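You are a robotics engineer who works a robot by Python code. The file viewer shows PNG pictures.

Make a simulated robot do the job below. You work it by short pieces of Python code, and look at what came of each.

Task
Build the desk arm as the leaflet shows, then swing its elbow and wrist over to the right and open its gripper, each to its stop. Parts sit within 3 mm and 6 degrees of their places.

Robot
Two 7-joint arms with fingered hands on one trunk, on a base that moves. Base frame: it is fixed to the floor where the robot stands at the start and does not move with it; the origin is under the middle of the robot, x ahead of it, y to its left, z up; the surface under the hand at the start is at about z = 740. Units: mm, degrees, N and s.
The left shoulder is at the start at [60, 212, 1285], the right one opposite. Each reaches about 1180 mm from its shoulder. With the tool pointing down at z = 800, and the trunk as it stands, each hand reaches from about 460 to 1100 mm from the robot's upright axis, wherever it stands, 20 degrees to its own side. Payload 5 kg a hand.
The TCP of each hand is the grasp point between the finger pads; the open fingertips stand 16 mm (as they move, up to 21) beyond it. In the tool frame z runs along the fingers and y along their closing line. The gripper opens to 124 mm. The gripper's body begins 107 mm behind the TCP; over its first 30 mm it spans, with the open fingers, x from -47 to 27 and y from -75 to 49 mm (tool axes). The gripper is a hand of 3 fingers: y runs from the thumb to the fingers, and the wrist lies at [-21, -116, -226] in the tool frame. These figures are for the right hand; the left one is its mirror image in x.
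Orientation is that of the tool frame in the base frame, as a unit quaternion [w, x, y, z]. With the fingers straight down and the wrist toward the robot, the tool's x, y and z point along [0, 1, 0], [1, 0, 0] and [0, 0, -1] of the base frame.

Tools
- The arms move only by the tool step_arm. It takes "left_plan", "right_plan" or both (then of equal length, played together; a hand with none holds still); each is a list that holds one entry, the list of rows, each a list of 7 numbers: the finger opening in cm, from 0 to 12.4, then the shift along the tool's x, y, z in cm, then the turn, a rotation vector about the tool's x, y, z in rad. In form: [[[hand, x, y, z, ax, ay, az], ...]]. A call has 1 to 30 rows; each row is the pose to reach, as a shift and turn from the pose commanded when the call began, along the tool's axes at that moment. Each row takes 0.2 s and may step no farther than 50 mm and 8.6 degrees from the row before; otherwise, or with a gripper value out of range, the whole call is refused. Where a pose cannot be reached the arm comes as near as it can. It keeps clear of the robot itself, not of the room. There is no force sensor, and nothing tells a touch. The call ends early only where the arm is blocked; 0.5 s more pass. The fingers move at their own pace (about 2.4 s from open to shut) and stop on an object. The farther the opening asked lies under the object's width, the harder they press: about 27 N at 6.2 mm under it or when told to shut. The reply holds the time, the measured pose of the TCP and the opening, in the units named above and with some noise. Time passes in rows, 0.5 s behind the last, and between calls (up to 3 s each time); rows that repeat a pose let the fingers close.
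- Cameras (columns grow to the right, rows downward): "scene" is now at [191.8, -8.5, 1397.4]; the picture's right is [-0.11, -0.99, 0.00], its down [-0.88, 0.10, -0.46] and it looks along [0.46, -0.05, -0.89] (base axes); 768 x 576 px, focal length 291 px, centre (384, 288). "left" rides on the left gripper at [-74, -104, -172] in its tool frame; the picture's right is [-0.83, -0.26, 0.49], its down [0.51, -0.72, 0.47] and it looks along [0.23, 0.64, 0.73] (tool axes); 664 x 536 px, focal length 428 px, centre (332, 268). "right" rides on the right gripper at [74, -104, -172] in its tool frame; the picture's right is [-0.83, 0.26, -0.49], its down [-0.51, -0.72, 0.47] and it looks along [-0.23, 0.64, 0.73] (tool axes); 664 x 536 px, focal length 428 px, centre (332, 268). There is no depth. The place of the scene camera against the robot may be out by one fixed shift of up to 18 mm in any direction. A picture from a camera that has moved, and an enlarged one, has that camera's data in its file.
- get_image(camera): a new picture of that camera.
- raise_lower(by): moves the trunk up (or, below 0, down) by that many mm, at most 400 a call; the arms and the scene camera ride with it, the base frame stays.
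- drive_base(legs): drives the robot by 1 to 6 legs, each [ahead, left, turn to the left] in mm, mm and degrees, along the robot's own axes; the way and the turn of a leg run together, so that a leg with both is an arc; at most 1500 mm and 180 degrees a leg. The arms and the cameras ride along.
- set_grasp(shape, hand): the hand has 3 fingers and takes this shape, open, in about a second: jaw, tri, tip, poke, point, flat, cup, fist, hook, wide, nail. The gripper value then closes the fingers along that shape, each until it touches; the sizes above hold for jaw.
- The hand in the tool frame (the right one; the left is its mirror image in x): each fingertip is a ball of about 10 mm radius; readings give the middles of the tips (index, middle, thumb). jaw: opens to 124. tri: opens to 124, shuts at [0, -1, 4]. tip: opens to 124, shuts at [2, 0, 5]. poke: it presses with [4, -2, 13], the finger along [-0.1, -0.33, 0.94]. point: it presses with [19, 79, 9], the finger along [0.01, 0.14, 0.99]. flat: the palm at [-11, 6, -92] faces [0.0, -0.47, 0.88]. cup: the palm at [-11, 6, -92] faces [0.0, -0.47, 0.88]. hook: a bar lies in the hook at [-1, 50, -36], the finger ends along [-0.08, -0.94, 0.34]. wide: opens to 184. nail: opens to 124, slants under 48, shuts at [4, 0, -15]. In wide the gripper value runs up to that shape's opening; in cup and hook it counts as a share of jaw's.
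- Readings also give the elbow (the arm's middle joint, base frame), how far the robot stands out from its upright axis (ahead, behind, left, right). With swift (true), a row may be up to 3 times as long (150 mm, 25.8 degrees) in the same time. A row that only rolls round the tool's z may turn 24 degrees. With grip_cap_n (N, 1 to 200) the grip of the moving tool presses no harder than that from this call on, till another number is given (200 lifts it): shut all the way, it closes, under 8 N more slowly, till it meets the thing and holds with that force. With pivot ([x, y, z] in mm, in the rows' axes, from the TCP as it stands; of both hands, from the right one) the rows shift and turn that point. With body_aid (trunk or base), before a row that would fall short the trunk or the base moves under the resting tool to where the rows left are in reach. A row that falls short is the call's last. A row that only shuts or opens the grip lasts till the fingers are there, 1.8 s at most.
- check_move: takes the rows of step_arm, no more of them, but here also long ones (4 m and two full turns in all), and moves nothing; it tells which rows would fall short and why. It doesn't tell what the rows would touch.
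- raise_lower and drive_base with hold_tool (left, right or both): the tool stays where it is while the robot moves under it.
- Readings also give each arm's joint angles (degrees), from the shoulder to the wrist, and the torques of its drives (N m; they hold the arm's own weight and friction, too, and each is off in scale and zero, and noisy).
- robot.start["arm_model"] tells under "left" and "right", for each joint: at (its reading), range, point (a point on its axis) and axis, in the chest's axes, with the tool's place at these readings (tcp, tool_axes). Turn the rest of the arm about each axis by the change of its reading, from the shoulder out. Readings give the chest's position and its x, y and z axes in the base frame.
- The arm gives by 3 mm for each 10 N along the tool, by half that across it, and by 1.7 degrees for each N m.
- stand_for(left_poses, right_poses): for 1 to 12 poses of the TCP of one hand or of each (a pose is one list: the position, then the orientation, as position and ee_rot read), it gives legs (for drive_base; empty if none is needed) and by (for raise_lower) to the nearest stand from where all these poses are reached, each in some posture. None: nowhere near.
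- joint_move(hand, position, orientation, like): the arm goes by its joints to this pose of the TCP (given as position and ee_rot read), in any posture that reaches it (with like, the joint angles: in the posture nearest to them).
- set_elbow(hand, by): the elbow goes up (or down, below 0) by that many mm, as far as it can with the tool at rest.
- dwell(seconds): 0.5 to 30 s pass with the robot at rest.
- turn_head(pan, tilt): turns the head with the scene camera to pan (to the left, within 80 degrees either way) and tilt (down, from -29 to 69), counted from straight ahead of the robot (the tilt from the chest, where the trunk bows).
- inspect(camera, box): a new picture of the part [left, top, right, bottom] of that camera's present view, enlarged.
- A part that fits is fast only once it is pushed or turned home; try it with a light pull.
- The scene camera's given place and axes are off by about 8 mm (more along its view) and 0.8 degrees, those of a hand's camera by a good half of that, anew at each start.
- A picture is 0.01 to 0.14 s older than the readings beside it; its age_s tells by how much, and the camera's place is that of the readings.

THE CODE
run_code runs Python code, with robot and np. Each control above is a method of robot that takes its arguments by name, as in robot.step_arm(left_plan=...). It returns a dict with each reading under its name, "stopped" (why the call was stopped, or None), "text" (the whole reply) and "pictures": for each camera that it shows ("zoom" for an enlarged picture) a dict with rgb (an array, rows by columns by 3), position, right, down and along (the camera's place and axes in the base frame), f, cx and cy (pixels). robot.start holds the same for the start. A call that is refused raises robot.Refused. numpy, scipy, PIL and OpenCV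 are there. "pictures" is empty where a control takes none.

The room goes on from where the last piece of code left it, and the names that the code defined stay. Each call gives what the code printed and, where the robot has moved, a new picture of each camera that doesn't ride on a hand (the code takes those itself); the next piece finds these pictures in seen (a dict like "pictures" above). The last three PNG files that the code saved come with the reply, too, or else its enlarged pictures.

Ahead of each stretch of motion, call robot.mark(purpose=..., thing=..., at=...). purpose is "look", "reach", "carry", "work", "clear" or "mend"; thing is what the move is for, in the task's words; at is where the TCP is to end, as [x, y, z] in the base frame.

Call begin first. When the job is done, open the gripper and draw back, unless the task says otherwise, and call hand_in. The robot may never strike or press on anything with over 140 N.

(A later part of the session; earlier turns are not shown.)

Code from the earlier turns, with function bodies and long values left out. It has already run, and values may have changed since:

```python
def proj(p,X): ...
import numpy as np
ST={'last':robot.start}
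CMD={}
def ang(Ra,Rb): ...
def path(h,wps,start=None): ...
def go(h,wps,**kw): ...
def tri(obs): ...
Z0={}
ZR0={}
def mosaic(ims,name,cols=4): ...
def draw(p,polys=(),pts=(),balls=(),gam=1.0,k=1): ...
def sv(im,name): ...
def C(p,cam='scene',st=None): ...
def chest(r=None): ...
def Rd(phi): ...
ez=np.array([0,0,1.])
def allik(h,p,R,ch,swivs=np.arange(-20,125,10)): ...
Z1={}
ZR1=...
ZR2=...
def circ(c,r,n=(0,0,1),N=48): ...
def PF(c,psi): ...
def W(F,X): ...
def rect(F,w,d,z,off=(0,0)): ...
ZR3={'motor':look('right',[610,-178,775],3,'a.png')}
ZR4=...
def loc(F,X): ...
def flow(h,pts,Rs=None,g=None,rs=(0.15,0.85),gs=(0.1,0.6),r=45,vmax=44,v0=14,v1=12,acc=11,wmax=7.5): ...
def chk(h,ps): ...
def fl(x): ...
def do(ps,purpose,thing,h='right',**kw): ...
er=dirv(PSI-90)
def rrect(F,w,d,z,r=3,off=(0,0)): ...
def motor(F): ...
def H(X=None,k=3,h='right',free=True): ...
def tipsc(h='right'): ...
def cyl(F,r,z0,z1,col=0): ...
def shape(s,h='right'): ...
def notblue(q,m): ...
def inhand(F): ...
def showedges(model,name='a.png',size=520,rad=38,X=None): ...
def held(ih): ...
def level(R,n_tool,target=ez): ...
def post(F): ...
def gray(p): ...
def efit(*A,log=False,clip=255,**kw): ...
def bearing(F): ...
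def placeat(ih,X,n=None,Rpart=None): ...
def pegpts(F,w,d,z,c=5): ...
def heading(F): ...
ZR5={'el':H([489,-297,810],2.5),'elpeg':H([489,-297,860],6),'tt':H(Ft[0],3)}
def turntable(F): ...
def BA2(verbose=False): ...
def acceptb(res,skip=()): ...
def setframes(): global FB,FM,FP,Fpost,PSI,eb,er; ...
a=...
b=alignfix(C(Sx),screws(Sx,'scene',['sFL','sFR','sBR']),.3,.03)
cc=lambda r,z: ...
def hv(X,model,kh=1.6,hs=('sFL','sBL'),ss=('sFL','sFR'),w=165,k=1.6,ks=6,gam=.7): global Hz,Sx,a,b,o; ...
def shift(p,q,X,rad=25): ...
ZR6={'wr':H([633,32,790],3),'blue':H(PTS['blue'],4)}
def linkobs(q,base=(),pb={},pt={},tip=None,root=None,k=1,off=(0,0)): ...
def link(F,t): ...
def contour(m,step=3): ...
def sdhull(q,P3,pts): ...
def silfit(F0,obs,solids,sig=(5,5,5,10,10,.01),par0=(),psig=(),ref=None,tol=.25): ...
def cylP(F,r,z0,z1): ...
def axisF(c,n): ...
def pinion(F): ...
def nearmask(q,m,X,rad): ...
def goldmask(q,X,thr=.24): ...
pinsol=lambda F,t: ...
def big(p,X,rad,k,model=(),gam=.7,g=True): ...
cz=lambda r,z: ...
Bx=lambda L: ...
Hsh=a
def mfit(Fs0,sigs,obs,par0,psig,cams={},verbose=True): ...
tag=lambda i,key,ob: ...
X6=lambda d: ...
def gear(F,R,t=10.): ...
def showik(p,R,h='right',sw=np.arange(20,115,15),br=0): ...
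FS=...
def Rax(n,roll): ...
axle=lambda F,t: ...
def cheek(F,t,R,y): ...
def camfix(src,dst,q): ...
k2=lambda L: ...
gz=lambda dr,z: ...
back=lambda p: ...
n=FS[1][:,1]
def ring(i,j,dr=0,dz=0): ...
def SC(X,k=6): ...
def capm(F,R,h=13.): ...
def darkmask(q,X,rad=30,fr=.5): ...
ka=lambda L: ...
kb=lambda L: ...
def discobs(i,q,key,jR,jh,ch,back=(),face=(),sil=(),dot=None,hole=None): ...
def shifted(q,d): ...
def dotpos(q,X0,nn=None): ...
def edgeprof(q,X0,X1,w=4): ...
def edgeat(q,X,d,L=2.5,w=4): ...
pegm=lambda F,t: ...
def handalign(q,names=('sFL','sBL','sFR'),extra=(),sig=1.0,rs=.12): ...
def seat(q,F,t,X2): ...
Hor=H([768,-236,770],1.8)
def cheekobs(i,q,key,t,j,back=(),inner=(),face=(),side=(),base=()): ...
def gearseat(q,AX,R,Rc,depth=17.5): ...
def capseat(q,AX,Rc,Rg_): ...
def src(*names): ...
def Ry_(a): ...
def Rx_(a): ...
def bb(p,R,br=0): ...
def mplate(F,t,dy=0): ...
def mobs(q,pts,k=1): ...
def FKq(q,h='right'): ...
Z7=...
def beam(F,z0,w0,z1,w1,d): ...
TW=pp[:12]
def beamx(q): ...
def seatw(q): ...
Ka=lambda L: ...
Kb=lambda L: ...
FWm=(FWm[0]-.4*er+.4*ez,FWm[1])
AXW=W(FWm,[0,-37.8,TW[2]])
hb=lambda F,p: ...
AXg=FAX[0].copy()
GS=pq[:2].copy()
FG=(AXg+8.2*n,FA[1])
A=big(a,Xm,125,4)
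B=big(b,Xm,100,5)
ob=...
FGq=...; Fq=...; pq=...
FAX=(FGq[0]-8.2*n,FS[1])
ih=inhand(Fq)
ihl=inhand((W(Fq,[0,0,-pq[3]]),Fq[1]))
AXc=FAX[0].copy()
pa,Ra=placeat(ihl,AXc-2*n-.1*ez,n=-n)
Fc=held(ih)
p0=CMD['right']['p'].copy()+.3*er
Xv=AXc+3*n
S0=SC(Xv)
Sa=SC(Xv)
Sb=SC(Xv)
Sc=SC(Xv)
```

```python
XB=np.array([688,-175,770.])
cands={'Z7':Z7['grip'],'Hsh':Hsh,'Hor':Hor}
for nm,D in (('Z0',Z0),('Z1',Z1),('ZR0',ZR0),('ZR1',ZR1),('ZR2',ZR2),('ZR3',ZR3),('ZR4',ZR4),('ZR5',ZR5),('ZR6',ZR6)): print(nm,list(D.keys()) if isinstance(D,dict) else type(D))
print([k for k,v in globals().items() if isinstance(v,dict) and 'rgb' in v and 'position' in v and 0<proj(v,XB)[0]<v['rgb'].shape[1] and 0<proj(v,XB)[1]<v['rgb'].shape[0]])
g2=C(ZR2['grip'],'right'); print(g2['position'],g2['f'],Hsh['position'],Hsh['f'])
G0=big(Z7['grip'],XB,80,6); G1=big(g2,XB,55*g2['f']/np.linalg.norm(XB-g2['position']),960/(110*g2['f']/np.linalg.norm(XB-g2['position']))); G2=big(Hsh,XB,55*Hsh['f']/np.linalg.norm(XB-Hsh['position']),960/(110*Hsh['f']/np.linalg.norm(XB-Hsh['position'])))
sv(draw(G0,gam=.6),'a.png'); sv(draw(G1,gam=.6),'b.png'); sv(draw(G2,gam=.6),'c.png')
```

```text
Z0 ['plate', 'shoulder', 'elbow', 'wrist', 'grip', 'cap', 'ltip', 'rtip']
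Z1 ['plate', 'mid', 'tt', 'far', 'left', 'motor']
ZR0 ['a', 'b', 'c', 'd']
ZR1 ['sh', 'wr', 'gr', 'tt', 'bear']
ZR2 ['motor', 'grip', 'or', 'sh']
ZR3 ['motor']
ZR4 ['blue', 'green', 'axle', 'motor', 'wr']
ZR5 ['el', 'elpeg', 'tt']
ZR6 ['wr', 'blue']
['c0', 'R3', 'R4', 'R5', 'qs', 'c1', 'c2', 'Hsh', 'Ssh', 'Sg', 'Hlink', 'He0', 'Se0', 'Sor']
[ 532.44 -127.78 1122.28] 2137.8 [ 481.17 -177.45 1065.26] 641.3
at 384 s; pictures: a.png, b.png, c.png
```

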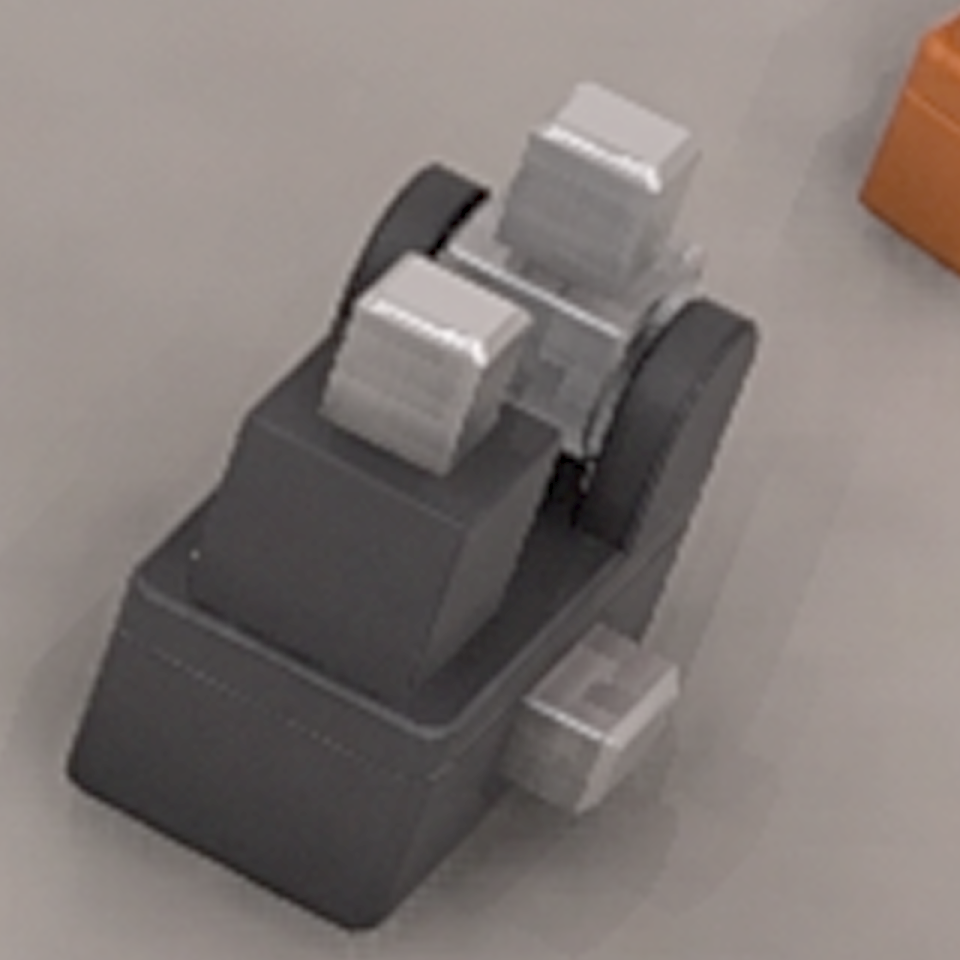

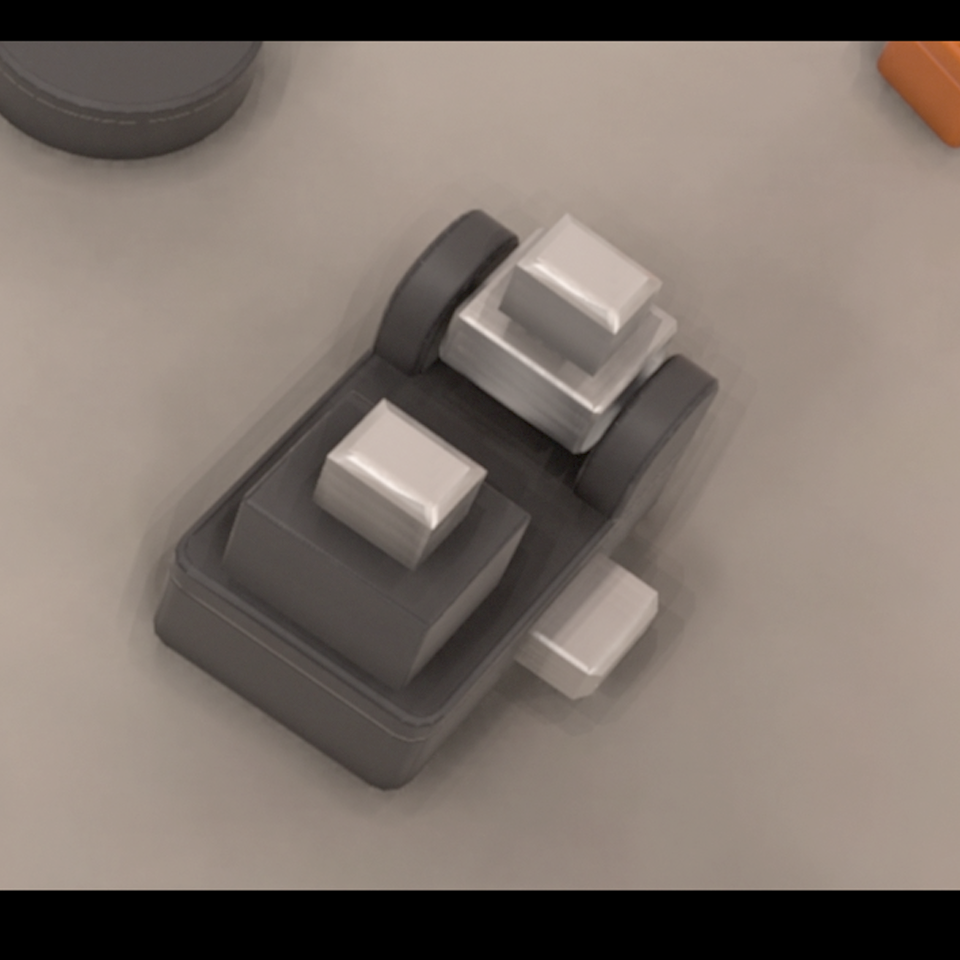

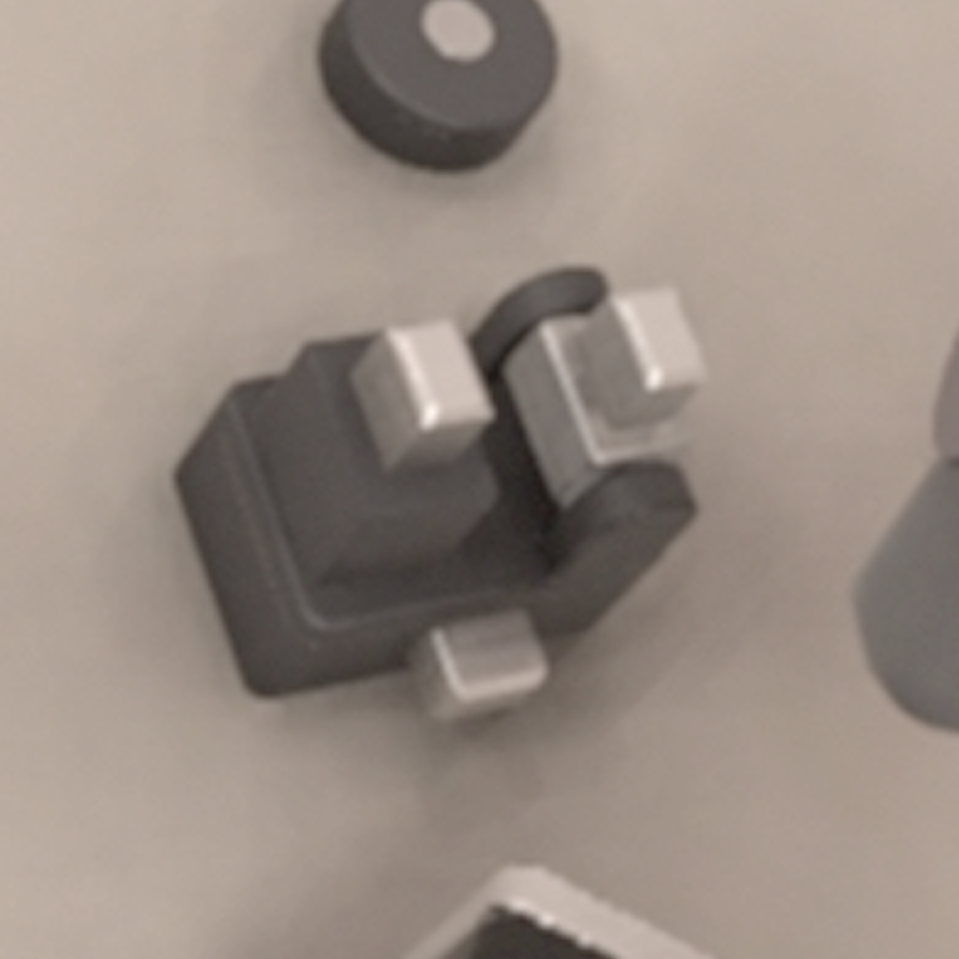

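```python
def gb(t):
    return dict(base=lambda F,t:rrect(F,t[0],t[1],0,2.5),top=lambda F,t:rrect(F,t[0]-1,t[1]-1,t[2],2.5),
     post=lambda F,t:rect(F,t[9],t[10],t[7],(t[3],0)),lb=lambda F,t:rect(F,t[5],t[6],t[7],(t[3],0)),lt=lambda F,t:rect(F,t[5],t[6],t[8]-.8,(t[3],0)),
     rb=lambda F,t:rect(F,t[5],t[6],t[7],(t[4],0)),rt=lambda F,t:rect(F,t[5],t[6],t[8]-.8,(t[4],0)),jaw=lambda F,t:rect(F,t[15],t[16],t[7]-.4,(t[4],0)),
     sr=lambda F,t:W(F,[[a*t[11]/2,-t[1]/2,t[13]+b*t[12]/2] for a,b in [(-1,-1),(1,-1),(1,1),(-1,1),(-1,-1)]]),
     st=lambda F,t:W(F,[[a*t[11]/2,-t[1]/2-t[14]+.7,t[13]+b*t[12]/2] for a,b in [(-1,-1),(1,-1),(1,1),(-1,1),(-1,-1)]]))
GBM=gb(None)
def gobs(q,**kw):
    ob=[]
    for k,v in kw.items():
        if isinstance(v,dict): ob+=[(q,(lambda k,i:lambda F,t:GBM[k](F,t)[i])(k,i),[uv]) for i,uv in v.items()]
        else: ob.append((q,GBM[k],v))
    return ob
gbody=lambda F,t:[(GBM[k](F,t),c) for k,c in dict(base=0,top=0,post=1,lb=2,lt=2,rb=2,rt=2,jaw=4,sr=3,st=3).items()]
og0=tag(0,'s',gobs(G0,base=[(70,778),(150,828),(250,880),(345,929),(385,918),(440,850),(490,790)],top=[(140,585),(250,645),(420,730),(460,720),(540,630),(215,490)],post={3:(248,417),0:(463,525),1:(558,428)},lb={3:(320,410),0:(443,477)},lt={3:(358,303),0:(480,368),1:(532,315),2:(412,255)},rb={3:(497,232),0:(618,292)},rt={3:(530,138),0:(652,195),1:(700,148),2:(585,85)},sr={3:(525,700),2:(598,627),0:(500,770)},st={3:(608,745),2:(678,672),0:(578,812)}))
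og0+=tag(0,'h',gobs(G1,base=[(155,625),(170,643),(270,712),(380,788),(405,780),(450,730)],top=[(178,555),(200,590),(300,655),(415,724),(450,705),(520,625),(280,440),(370,355)],post={3:(245,500),0:(427,627),1:(529,517),2:(355,392)},lb={3:(314,498),0:(415,570)},lt={3:(327,458),0:(431,531),1:(488,472),2:(385,400)},rb={3:(500,305),0:(596,374)},rt={3:(517,265),0:(617,336),1:(662,286),2:(568,215)},jaw={3:(457,315),0:(594,414),1:(677,322),2:(540,228)},sr={3:(530,630),2:(603,553)},st={3:(592,678),2:(658,597),0:(578,698)}))
og0+=tag(0,'h2',gobs(G2,base=[(175,480),(210,580),(250,690),(275,697),(340,682),(400,668),(580,630)],lt={3:(385,333),0:(425,433),1:(495,418),2:(450,322)},rt={3:(608,300),0:(652,395),1:(708,380),2:(668,288)},st={3:(468,703),2:(548,675)}))
T0=[52,36,24,-15,15,9,13,46,58,17,24,13,9,12,10,15,19]
(FB,),TB=mfit([PF([688,-175,740.5],55)],[(6,6,.3,.05,.05,6)],og0,T0,[5]*17,cams=dict(s=.4,h=1.2,h2=1.2))
mosaic([draw(q,gbody(FB,TB),gam=.6) for q in (G0,G1)],'a.png')
# hinge cheeks
for nm,u0,u1 in [('front cheek top outer',(745,322),(705,372)),('back cheek top',(437,165),(475,212))]:
    X,e=tri([(G0,*u0),(G1,*u1)]); print(nm,loc(FB,X),e)
```

```text
pose 0 [ 695.26 -173.51  740.58] head 56.42 axis [-0.03 -0.01 57.3 ] sd [0.83 0.47 0.31 0.06 0.05 0.15]
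par [ 49.44  31.8   19.85 -14.31  13.81   7.88  12.02  38.27  49.51  15.6   21.16  11.76   7.29   8.83   9.06  13.96  17.24] sd [0.58 0.18 0.27 0.24 0.26 0.14 0.11 0.34 0.32 0.23 0.2  0.22 0.25 0.37 0.14 0.29 0.27]
cams {'s': array([-0.13,  0.11, -0.28]), 'h': array([3.09, 0.  , 0.09]), 'h2': array([-0.37, -1.59,  2.44])}
res [ 0.07  0.67  0.59  0.56  0.27 -0.52 -1.11 -0.08 -0.08 -0.25  0.3  -0.27 -0.06 -0.02 -0.57  0.26 -0.18  0.42 -0.24 -0.12  0.13 -0.06 -0.23 -0.17  0.28  0.14
  0.14 -0.13  0.5  -0.62  0.18 -0.45  0.66 -0.26  0.86  0.14 -0.55  0.38 -0.03  0.4  -0.16 -0.52 -0.04 -0.11  0.07 -0.36  0.14 -0.27 -0.06  0.05 -0.04  0.08
 -0.02  0.32  0.11 -0.49 -0.54 -0.52 -0.35 -0.49 -0.39  0.25  1.14  0.72  0.14  0.31  0.24  0.44 -0.02  0.21  0.04 -0.01 -0.13  0.   -0.42  0.01 -0.15 -0.13
  0.21 -0.07  0.09  0.18  0.02  0.15  0.   -0.32  0.24 -0.18  0.24 -0.17  0.47 -0.25  0.36  0.04  0.03 -0.28 -0.11  0.05 -0.26 -0.16 -0.01  0.1   0.02  0.17
 -0.1   0.12  0.13  0.55 -0.13 -0.21 -0.03 -0.68 -0.21  0.08 -0.4   0.27 -0.17  0.13 -0.02 -0.07 -0.13 -0.14 -0.11 -0.22 -0.34 -0.22  0.5  -0.28  0.11 -0.5
 -0.54  0.03  0.45 -0.05  0.46 -0.12 -0.36 -0.36 -0.03  0.29  0.28  0.33 -1.08 -1.11 -0.09 -0.09]
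front cheek top outer [ 15.01 -15.88  38.45] [0.1, 0.1]
back cheek top [13.79 13.41 39.63] [0.6, 0.6]
at 384 s; pictures: a.png
```

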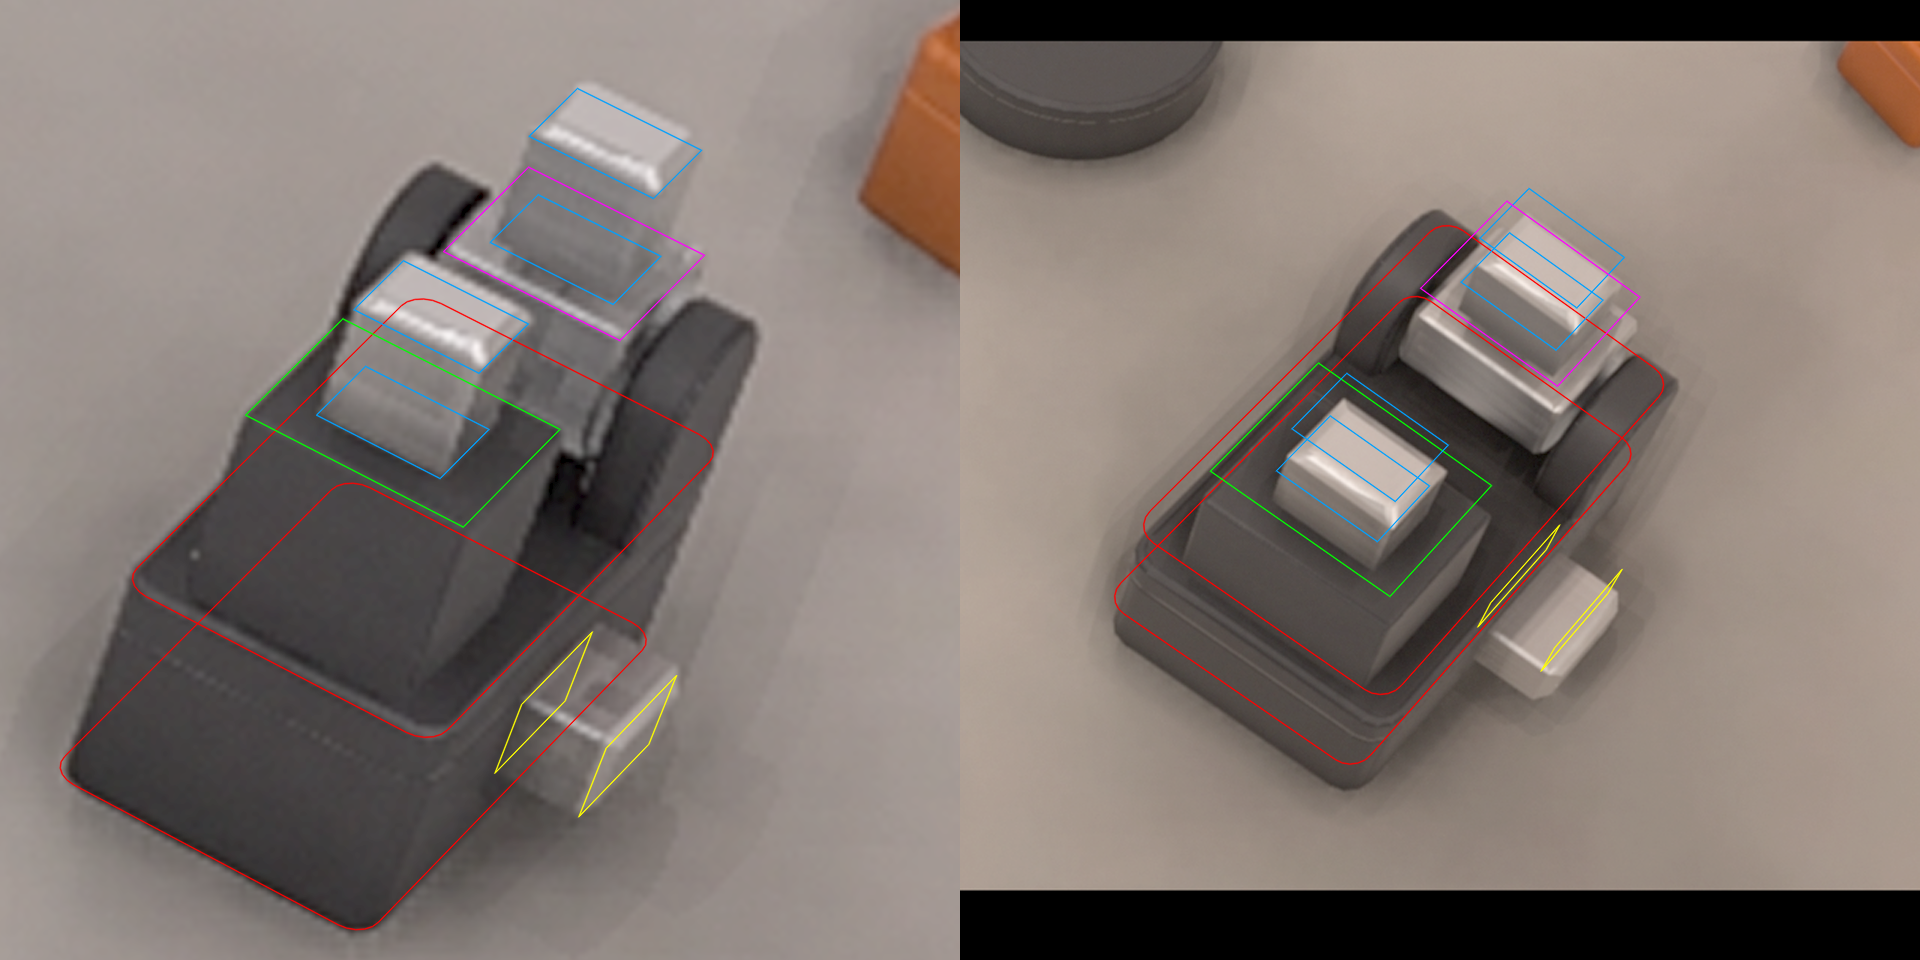

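```python
ch=chest(); FPW=(W(FWm,[0,0,TW[4]]),FWm[1]); print(FPW[0])
def bb2(p,R,br=-1,smax=126):
    s=[o for o in allik('right',p,R,ch,np.arange(0,smax+1,7)) if o[1][5]*br>0 and o[1][0]>0]
    if not s: return None
    o=max(s,key=lambda o:o[2]); return int(o[0]),round(o[2]),np.round(o[1]).astype(int).tolist()
hb_=heading(FB)
for be in (0,-8,-16):
  for al in (-30,-20,-10,0,10):
    R=Rd(hb_-90)@Ry_(al)@Rx_(be); Rl=FB[1].T@R; Rp=FPW[1]@Rl
    print(be,al,'wrist',np.round(Rl@[-21,-116,-226]),'pick',bb2(W(FB,[0,0,24]),R),'place',bb2(FPW[0]+[0,0,40],Rp),bb2(FPW[0]+[0,0,40],Rp,1))
for al in (0,-20,-35):
    R=Rd(hb_+90)@Ry_(al); print(al,bb2(W(FB,[0,0,20]),R))
```

```text
[ 380.15  213.44 1104.88]
0 -30 wrist [-116.   95.  206.] pick (105, 36, [97, 20, -105, 38, 50, -79, 70]) place (126, -6, [135, -1, -119, 64, 123, -121, 135]) (126, -6, [135, -1, -119, 64, -57, 121, -45])
0 -20 wrist [-116.   58.  220.] pick (105, 41, [99, 28, -105, 50, 51, -74, 79]) place (126, 0, [137, 2, -118, 72, 119, -115, 143]) (126, 0, [137, 2, -118, 72, -61, 115, -37])
0 -10 wrist [-116.   19.  226.] pick (98, 44, [95, 34, -97, 58, 45, -71, 84]) place (126, 5, [140, 3, -118, 80, 115, -110, 151]) (126, 5, [140, 3, -118, 80, -65, 110, -29])
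0 0 wrist [-116.  -21.  226.] pick (98, 51, [95, 39, -96, 65, 44, -63, 91]) place (126, 9, [141, 5, -117, 86, 109, -106, 160]) (126, 9, [141, 5, -117, 86, -71, 106, -20])
0 10 wrist [-116.  -60.  219.] pick (91, 57, [88, 44, -85, 70, 38, -58, 95]) place (126, 3, [142, 6, -116, 93, 103, -103, 169]) (126, 12, [142, 6, -116, 93, -77, 103, -11])
-8 -30 wrist [-146.   86.  190.] pick (105, 35, [97, 23, -106, 47, 41, -80, 76]) place (126, -12, [133, -4, -119, 63, 117, -127, 133]) (126, -12, [133, -4, -119, 63, -63, 127, -47])
-8 -20 wrist [-146.   51.  202.] pick (105, 39, [98, 29, -106, 56, 41, -76, 85]) place (126, -6, [136, -2, -118, 70, 114, -121, 142]) (126, -6, [136, -2, -118, 70, -66, 121, -38])
-8 -10 wrist [-146.   15.  208.] pick (98, 43, [94, 35, -97, 63, 35, -72, 91]) place (126, -1, [138, 0, -117, 77, 111, -116, 151]) (126, -1, [138, 0, -117, 77, -69, 116, -29])
-8 0 wrist [-146.  -21.  208.] pick (98, 49, [93, 40, -96, 69, 33, -66, 99]) place (126, 2, [139, 2, -117, 84, 107, -113, 160]) (126, 2, [139, 2, -117, 84, -73, 113, -20])
-8 10 wrist [-146.  -57.  201.] pick (91, 54, [86, 44, -86, 73, 26, -61, 103]) place (126, 2, [140, 2, -116, 89, 101, -111, 170]) (126, 4, [140, 2, -116, 89, -79, 111, -10])
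-16 -30 wrist [-174.   75.  171.] pick (28, 34, [66, 12, -25, 53, -33, -81, 48]) place (126, -16, [132, -6, -119, 62, 111, -131, 131]) (126, -16, [132, -6, -119, 62, -69, 131, -49])
-16 -20 wrist [-174.   44.  181.] pick (105, 38, [97, 30, -106, 60, 32, -77, 91]) place (126, -12, [134, -4, -118, 68, 109, -127, 140]) (126, -12, [134, -4, -118, 68, -71, 127, -40])
-16 -10 wrist [-174.   12.  186.] pick (105, 41, [97, 35, -106, 66, 30, -73, 100]) place (126, -8, [136, -3, -117, 75, 107, -123, 150]) (126, -8, [136, -3, -117, 75, -73, 123, -30])
-16 0 wrist [-174.  -21.  185.] pick (98, 46, [92, 40, -97, 71, 23, -69, 106]) place (126, -5, [137, -2, -117, 81, 103, -120, 160]) (126, -5, [137, -2, -117, 81, -77, 120, -20])
-16 10 wrist [-174.  -53.  179.] pick (98, 51, [90, 43, -96, 75, 19, -64, 115]) place (126, -3, [138, -1, -116, 86, 100, -118, 169]) (126, -3, [138, -1, -116, 86, -80, 118, -11])
0 None
-20 None
-35 None
at 384 s; pictures: none, as the robot has not moved
```

```python
for be in (8,14,20):
  for al in (-20,-10,0,10):
    R=Rd(hb_-90)@Ry_(al)@Rx_(be); Rl=FB[1].T@R; Rp=FPW[1]@Rl
    print(be,al,'wrist',np.round(Rl@[-21,-116,-226]),'thumb',np.round(Rl@[0,-34,3],1),'idx',np.round(Rl@[12,33,4.5],1),'pick',bb2(W(FB,[0,0,24]),R),'place',bb2(FPW[0]+[0,0,40],Rp),bb2(FPW[0]+[0,0,40],Rp,-1,105))
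```

```text
8 -20 wrist [-83.  62. 233.] thumb [-34.1   0.6   1.7] idx [ 32.    8.2 -12.6] pick (105, 39, [99, 25, -104, 41, 61, -74, 71]) place (126, 6, [139, 5, -119, 74, 124, -109, 143]) (105, -6, [127, 9, -101, 74, 110, -121, 150])
8 -10 wrist [-83.  21. 240.] thumb [-34.1   0.3   1.7] idx [ 32.   10.2 -11. ] pick (98, 45, [96, 32, -96, 52, 56, -70, 76]) place (126, 12, [141, 7, -118, 82, 118, -103, 151]) (105, -1, [129, 11, -100, 82, 105, -116, 157])
8 0 wrist [-83. -21. 240.] thumb [-34.1   0.    1.8] idx [32.1 12.  -9.1] pick (98, 51, [96, 38, -96, 59, 55, -62, 82]) place (126, 12, [143, 8, -117, 89, 112, -98, 160]) (105, 2, [130, 13, -99, 89, 99, -113, 164])
8 10 wrist [-83. -62. 233.] thumb [-34.1  -0.3   1.7] idx [32.1 13.4 -6.8] pick (91, 59, [89, 43, -85, 65, 50, -56, 85]) place (126, 3, [144, 10, -117, 96, 105, -95, 169]) (105, 1, [130, 14, -99, 96, 92, -111, 171])
14 -20 wrist [-58.  65. 240.] thumb [-33.7   1.8   5. ] idx [ 30.9   7.  -15.7] pick (7, 30, [79, 8, -3, 32, -23, -84, 40]) place (126, 11, [140, 7, -120, 76, 127, -104, 143]) (105, -1, [128, 11, -101, 76, 113, -116, 151])
14 -10 wrist [-58.  22. 247.] thumb [-33.7   0.9   5.2] idx [ 30.9   9.7 -14.3] pick (98, 44, [97, 30, -96, 46, 63, -70, 70]) place (126, 17, [143, 9, -119, 84, 121, -98, 151]) (105, 4, [130, 14, -100, 84, 107, -111, 157])
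14 0 wrist [-58. -21. 247.] thumb [-33.7   0.    5.3] idx [ 30.9  12.  -12.4] pick (98, 52, [96, 37, -95, 54, 64, -62, 75]) place (126, 13, [144, 11, -118, 91, 114, -92, 159]) (105, 8, [130, 16, -100, 91, 100, -107, 163])
14 10 wrist [-58. -64. 240.] thumb [-33.7  -0.9   5.2] idx [ 30.9  14.  -10.1] pick (91, 58, [90, 42, -85, 60, 60, -56, 77]) place (126, 4, [146, 12, -118, 98, 106, -89, 168]) (105, 2, [131, 17, -99, 98, 93, -105, 170])
20 -20 wrist [-32.  67. 244.] thumb [-33.    3.    8.3] idx [ 29.5   6.  -18.7] pick None place (126, 16, [141, 10, -120, 78, 130, -99, 143]) (105, 4, [129, 14, -101, 78, 116, -111, 151])
20 -10 wrist [-32.  23. 252.] thumb [-33.    1.5   8.7] idx [ 29.5   9.1 -17.4] pick (70, 35, [88, 26, -65, 37, 46, -79, 57]) place (126, 22, [144, 12, -120, 86, 124, -92, 150]) (105, 10, [130, 17, -101, 86, 110, -105, 157])
20 0 wrist [-32. -21. 252.] thumb [-33.    0.    8.8] idx [ 29.5  12.  -15.5] pick (84, 46, [90, 34, -78, 48, 61, -68, 65]) place (126, 14, [146, 14, -119, 94, 116, -86, 158]) (105, 9, [131, 19, -100, 94, 102, -101, 163])
20 10 wrist [-32. -64. 245.] thumb [-33.   -1.5   8.7] idx [ 29.5  14.5 -13.2] pick (84, 53, [87, 40, -76, 55, 64, -60, 67]) place (126, 5, [147, 15, -119, 101, 107, -82, 167]) (91, 2, [120, 21, -86, 101, 85, -110, 170])
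at 384 s; pictures: none, as the robot has not moved
```

```python
pn=p0+3.3*n
robot.mark(purpose='clear',thing='small cap',at=fl(pn-48*n))
go('right',[dict(p=pn,n=1)],quiet=True)
go('right',[dict(g=36,n=2),dict(p=pn-12*n,n=1),dict(p=pn-48*n,v=20)],grip_cap_n=200,quiet=True)
r=shape('tri')
Rg=Rd(heading(FB)-90)@Ry_(-6)@Rx_(6); Rl=FB[1].T@Rg
print([np.round(Rl@x,1) for x in ([0,-34,3],[12,32.5,4.5],[-12,32.5,4.2])])
pg=W(FB,[.5,.5,28.5]); ph=pg+[0,0,26]
ps=flow('right',[pn-48*n+60*er,[450,-10,1040],[660,-160,900],pg+[0,0,70],ph],Rs=[Rg],g=64,gs=(.03,.6),rs=(.06,.82),r=45,v0=14,v1=8,vmax=42,acc=9)
for p,R,g in ps[::2]:
    s=allik('right',p,R,ch,[100]); print(np.round(p),'wrist',np.round(p+R@[-21,-116,-226]),'cam',np.round(p+R@[74,-104,-172]),'index',np.round(loc((AXW,FWm[1]),p+R@[12,g/2+9,15])),g,[np.round(o[1]).astype(int).tolist() for o in s if o[1][5]<0 and o[1][0]>0][:1])
chk('right',ps)
sv(draw(SC(W(FWm,[0,-20,50]),5),link(FWm,TW)[1:3],gam=.6,k=1.5),'a.png')
```

```text
111.2 [[11.4, 67.8, 5.2], [-13.3, 64.2, 5.3], [1.1, -71.3, 1.8]] 388.0
[array([-34.1,   0.1,   0.6]), array([31.8, 11.1, -9.1]), array([ 31.9, -12.7,  -6.3])]
[ 312.  181. 1077.] wrist [ 108.   44. 1145.] cam [ 170.   22. 1057.] index [-40. -19. -41.] 124.0 [[112, 37, -113, 140, -7, -70, -14]]
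[ 327.  136. 1075.] wrist [ 111.   17. 1139.] cam [ 168.   -3. 1046.] index [ 32. -11. -26.] 64 [[112, 41, -114, 141, -11, -73, -7]]
[ 354.  102. 1068.] wrist [ 122.   16. 1129.] cam [ 169.    1. 1030.] index [ 72.  13. -29.] 64 [[111, 42, -114, 139, -12, -80, 5]]
[ 383.   69. 1060.] wrist [ 141.   19. 1124.] cam [ 180.   12. 1021.] index [113.  39. -33.] 64 [[111, 42, -113, 137, -11, -87, 17]]
[ 411.   35. 1051.] wrist [ 168.   21. 1126.] cam [ 199.   25. 1021.] index [155.  64. -37.] 64 [[111, 43, -112, 134, -7, -92, 28]]
[ 440.    3. 1042.] wrist [ 203.   22. 1132.] cam [ 229.   38. 1027.] index [198.  89. -44.] 64 [[111, 44, -111, 130, 0, -95, 39]]
[ 471.  -25. 1026.] wrist [ 247.   24. 1136.] cam [ 271.   51. 1033.] index [238. 116. -58.] 64 [[112, 44, -109, 125, 7, -96, 50]]
[ 503.  -48. 1005.] wrist [ 298.   22. 1139.] cam [ 322.   62. 1039.] index [275. 144. -78.] 64 [[112, 44, -108, 119, 15, -95, 60]]
[535. -71. 983.] wrist [ 354.   14. 1142.] cam [ 381.   64. 1048.] index [ 311.  171. -100.] 64 [[112, 44, -106, 111, 23, -93, 69]]
[567. -93. 962.] wrist [ 414.   -4. 1146.] cam [ 445.   55. 1058.] index [ 348.  196. -123.] 64 [[112, 44, -105, 103, 32, -90, 76]]
[ 598. -116.  941.] wrist [ 475.  -32. 1147.] cam [ 513.   34. 1068.] index [ 383.  220. -147.] 64 [[111, 44, -104, 95, 41, -86, 81]]
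[ 630. -139.  920.] wrist [ 535.  -68. 1146.] cam [ 582.    1. 1075.] index [ 417.  242. -172.] 64 [[110, 44, -103, 85, 51, -81, 85]]
[ 665. -161.  888.] wrist [ 591. -107. 1126.] cam [ 645.  -37. 1061.] index [ 450.  268. -207.] 64 [[108, 42, -101, 73, 58, -76, 85]]
[ 695. -173.  828.] wrist [ 621. -119. 1066.] cam [ 675.  -49. 1002.] index [ 468.  295. -266.] 64 [[102, 38, -100, 62, 57, -70, 82]]
[ 696. -173.  795.] wrist [ 622. -119. 1033.] cam [676. -49. 968.] index [ 468.  295. -300.] 64 [[100, 37, -99, 60, 55, -68, 82]]
every row is in reach
at 388 s; pictures: scene, a.png
```

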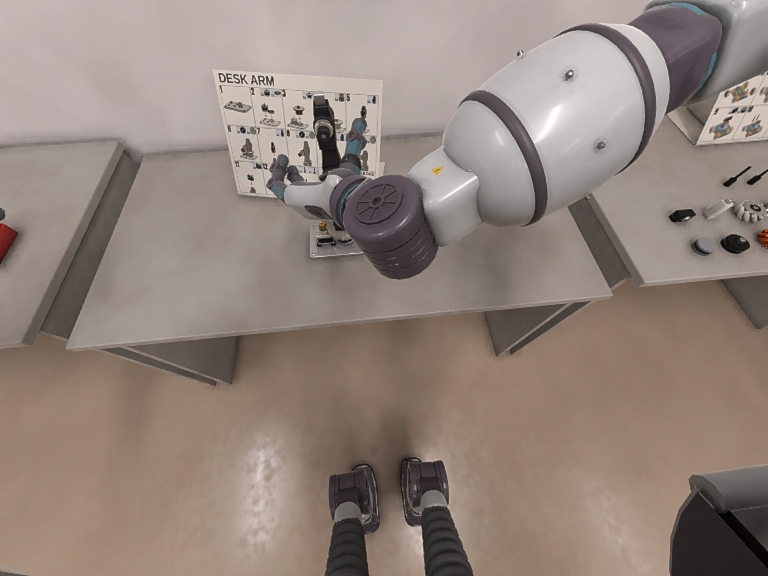

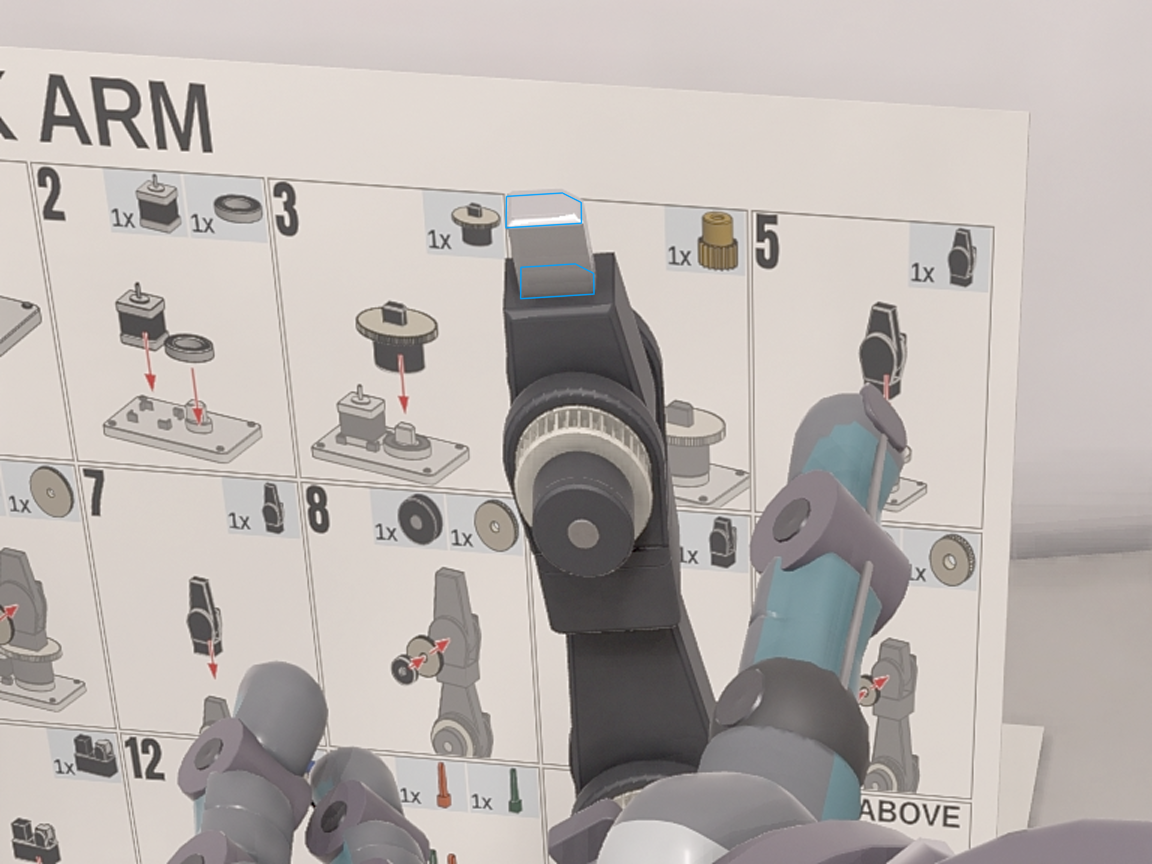

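```python
ps=flow('right',[pn-53*n+60*er-[0,0,25],[450,-10,1015],[660,-160,900],pg+[0,0,70],ph],Rs=[Rg],g=64,gs=(.0,.6),rs=(.08,.82),r=45,v0=14,v1=8,vmax=42,acc=9)
for p,R,g in ps[:5]: print([np.round(loc((AXW,FWm[1]),p+R@[x,62,15])) for x in (12,-12)])
do(ps,'reach','gripper body'); print(ST['last']['right_fingertips'])
hv(W(FB,[0,0,25]),gbody(FB,TB),kh=1.8,hs=(),ss=(),w=130,gam=.6)
A=big(a,W(FB,[0,0,25]),165,3); B=big(b,W(FB,[0,0,25]),80,6); sv(draw(A,gam=.55),'c.png')
Hor2=H([768,-236,770],3)
```

```text
[array([-34., -20., -44.]), array([-45., -21., -23.])]
[array([-10., -22., -54.]), array([-21., -22., -33.])]
[array([ 11., -16., -59.]), array([  1., -15., -37.])]
[array([ 30.,  -4., -60.]), array([ 22.,  -2., -37.])]
[array([ 48.,  10., -60.]), array([ 42.,  13., -37.])]
every row is in reach
right tcp [ 695.45 -174.27  793.13] err [-0.49 -0.9  -1.94] (read [ 0.06 -2.43 -3.58] ) aerr [-0.05 -0.04  0.03] w 64.5 q [ 84.  35. -66.  59.  35. -78.  71.]
[[12.1, 40.4, 5.2], [-11.9, 41.6, 5.2], [-0.4, -42.4, 4.2]]
at 395 s; pictures: scene, a.png, b.png, c.png
```

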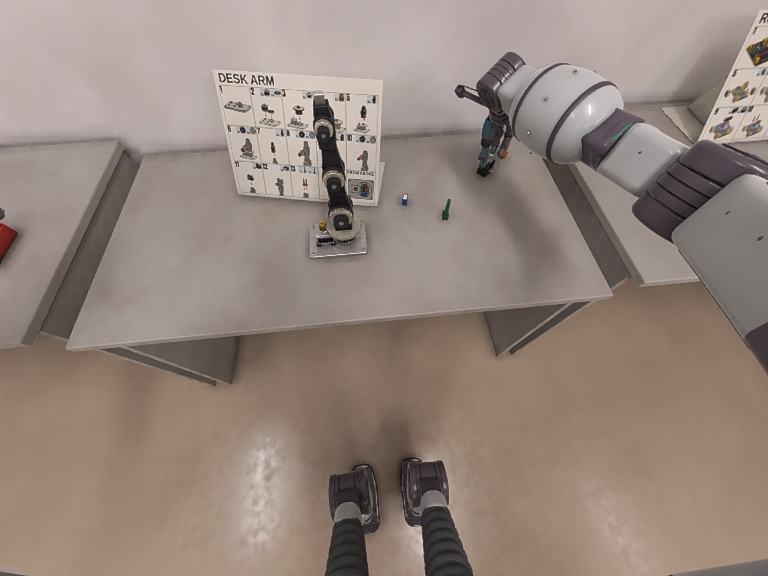

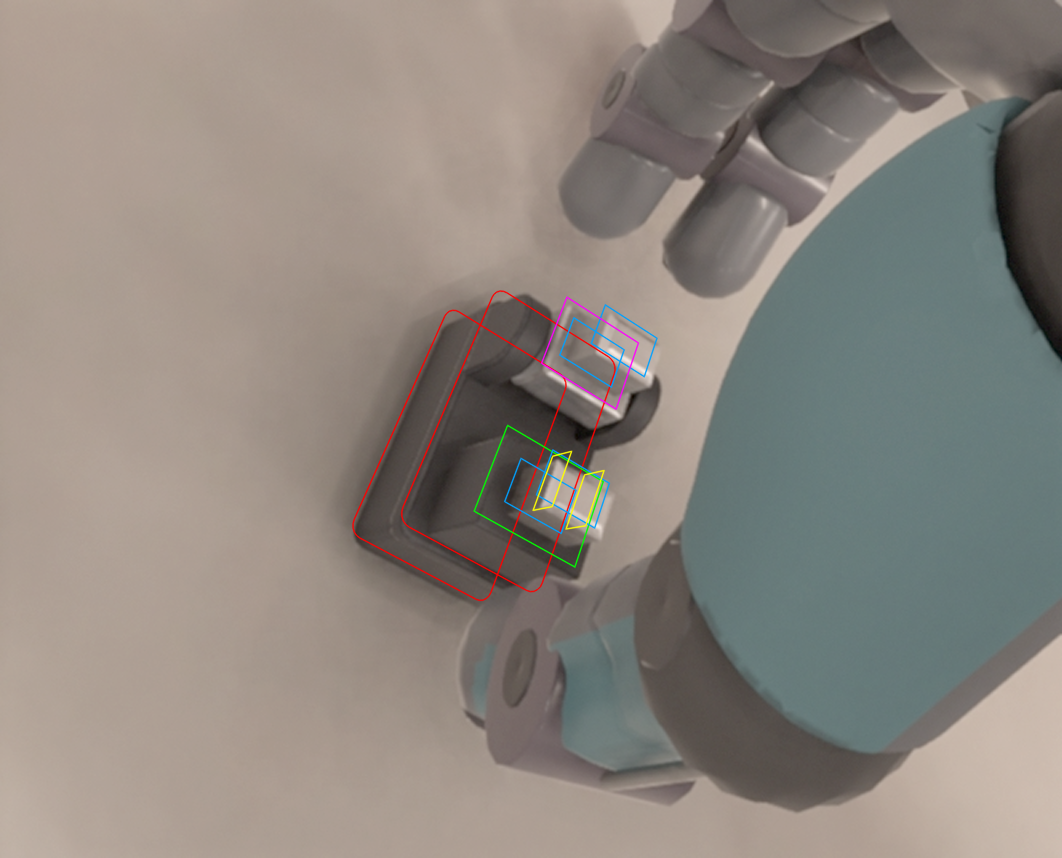

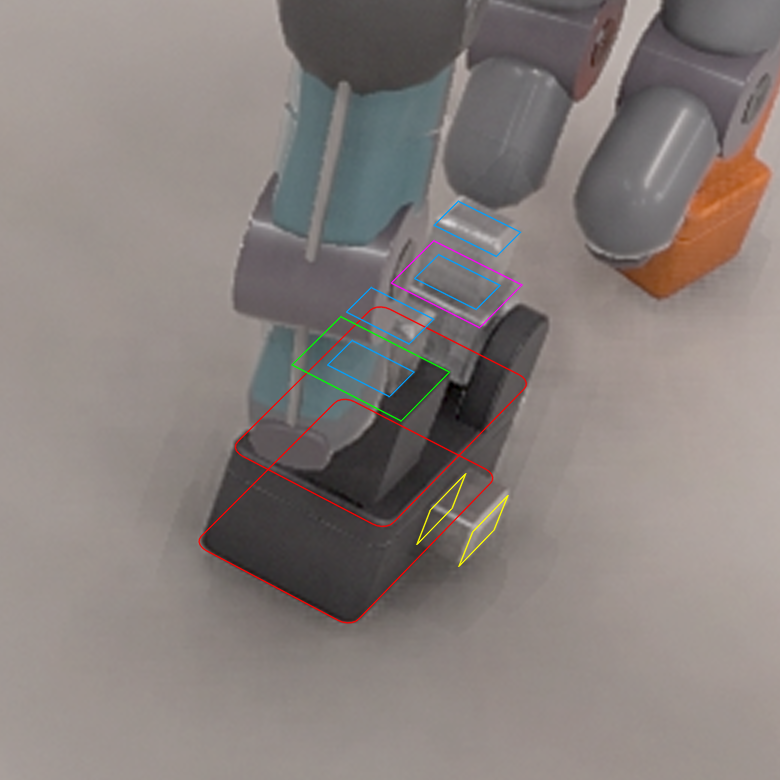

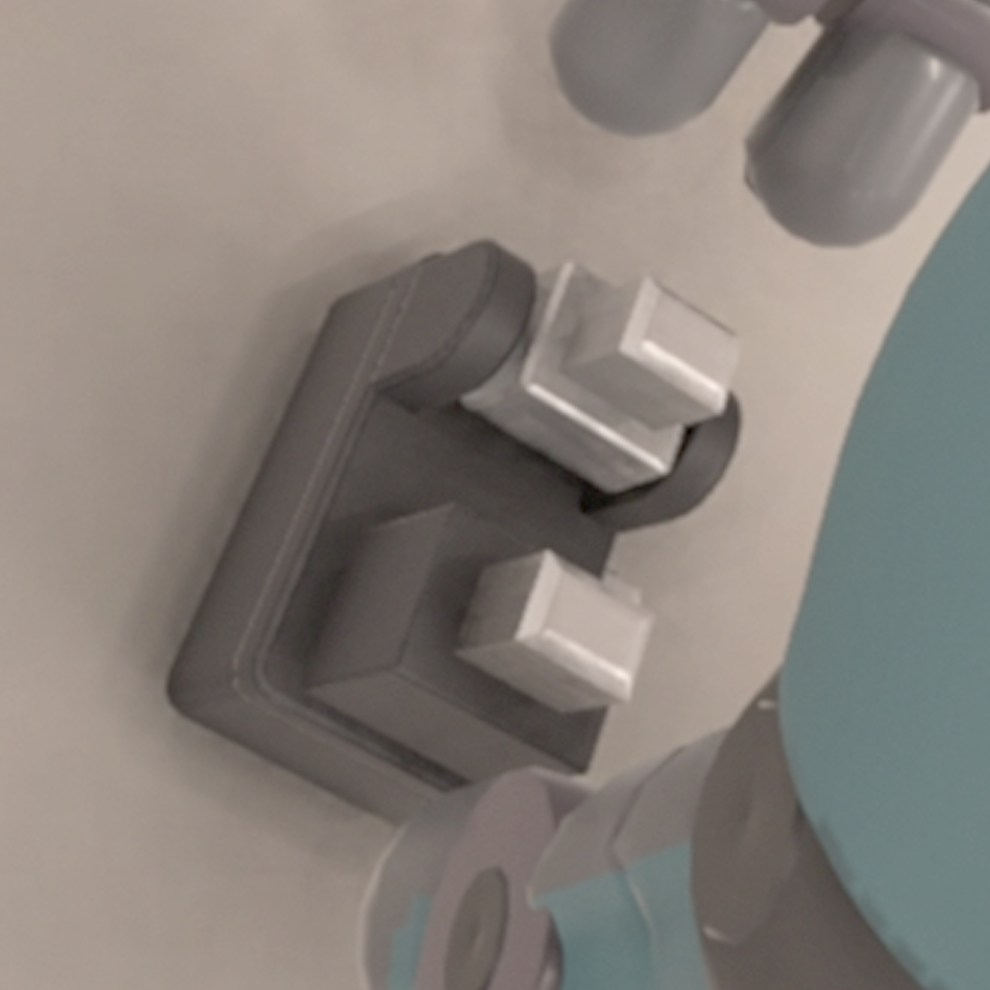

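```python
og1=tag(0,'h3',gobs(A,base=[(330,310),(270,450),(215,580),(168,680),(178,712),(280,762),(390,820)],top=[(255,660),(275,698),(360,745),(450,790),(300,560),(360,410)],post={3:(400,672),2:(452,505),0:(586,772)},lb={3:(457,652),2:(485,565),0:(563,713)},lt={3:(517,638),2:(548,550),1:(653,615),0:(627,701)},rb={3:(562,368),0:(660,429)},rt={3:(621,350),2:(648,275),1:(740,338),0:(722,411)},jaw={3:(525,383),2:(570,262),0:(665,473)}))
(FB,),TB=mfit([FB],[(6,6,.3,.05,.05,6)],og0+og1,TB,[5]*17,cams=dict(s=.6,h=3,h2=2,h3=.6))
ck=[(circ(W(FB,[14,y,29.5]),9,FB[1][:,1]),3) for y in (15.9,9.5,-9.5)]
sv(draw(A,gbody(FB,TB)+ck,gam=.55),'a.png')
```

```text
pose 0 [ 693.95 -172.99  740.92] head 56.48 axis [-0.07 -0.07 57.3 ] sd [0.8  0.54 0.52 0.09 0.05 0.12]
par [ 48.98  31.92  19.57 -14.34  13.81   7.89  11.99  38.45  49.7   15.59  21.06  11.77   7.27   9.     9.03  13.8   17.3 ] sd [0.49 0.18 0.29 0.24 0.26 0.1  0.1  0.27 0.26 0.19 0.19 0.22 0.25 0.32 0.14 0.24 0.23]
cams {'s': array([-0.48,  0.27, -0.6 ]), 'h': array([1.87, 0.44, 0.35]), 'h2': array([-1.64, -1.16,  2.9 ]), 'h3': array([ 0.53, -0.16, -1.27])}
res [ 0.07  0.67  0.58  0.54  0.16 -0.61 -1.18 -0.32 -0.35 -0.56  0.06 -0.49 -0.01 -0.   -0.58  0.21 -0.22  0.36 -0.3  -0.15  0.1  -0.09 -0.26 -0.17  0.23  0.13
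  0.09 -0.14  0.44 -0.62  0.11 -0.46  0.57 -0.28  0.77  0.15 -0.66  0.38 -0.14  0.4  -0.29 -0.5  -0.17 -0.08  0.09 -0.33  0.13 -0.25 -0.05  0.05 -0.03  0.08
 -0.03  0.31  0.11 -0.44 -0.38 -0.34 -0.19 -0.53 -0.45  0.28  1.18  0.77  0.13  0.19  0.12  0.42 -0.06  0.23  0.11 -0.07 -0.13 -0.06 -0.43  0.02 -0.09 -0.15
  0.26 -0.1   0.12  0.18  0.07  0.13  0.03 -0.33  0.25 -0.18  0.27 -0.18  0.45 -0.28  0.33  0.05  0.02 -0.29 -0.14  0.05 -0.31 -0.14 -0.05  0.11 -0.09  0.26
 -0.16  0.09  0.17  0.44 -0.14 -0.17 -0.   -0.64 -0.2   0.09 -0.39  0.29 -0.18  0.14 -0.03  0.01 -0.04 -0.1  -0.19 -0.29 -0.4  -0.25  0.42 -0.25  0.02 -0.5
 -0.61  0.02  0.39 -0.04  0.41 -0.14 -0.42 -0.4  -0.08  0.25  0.25  0.3  -1.13 -1.1  -0.14 -0.1   0.19 -0.   -0.25  0.06 -0.03 -0.41 -0.37  0.5   0.19  0.34
  0.03  0.13  0.45 -0.21 -0.4   0.99 -0.01  0.2   0.1  -0.17 -0.24  0.13  0.24 -0.1  -0.39 -0.06 -0.02 -0.11  0.24  0.08 -0.05 -0.1  -0.11 -0.31  0.26 -0.39
  0.16 -0.16 -0.15 -0.25  0.02  0.35 -0.01 -0.29  0.04 -0.04  0.22  0.21 -0.17  0.13 -0.16]
at 395 s; pictures: a.png
```

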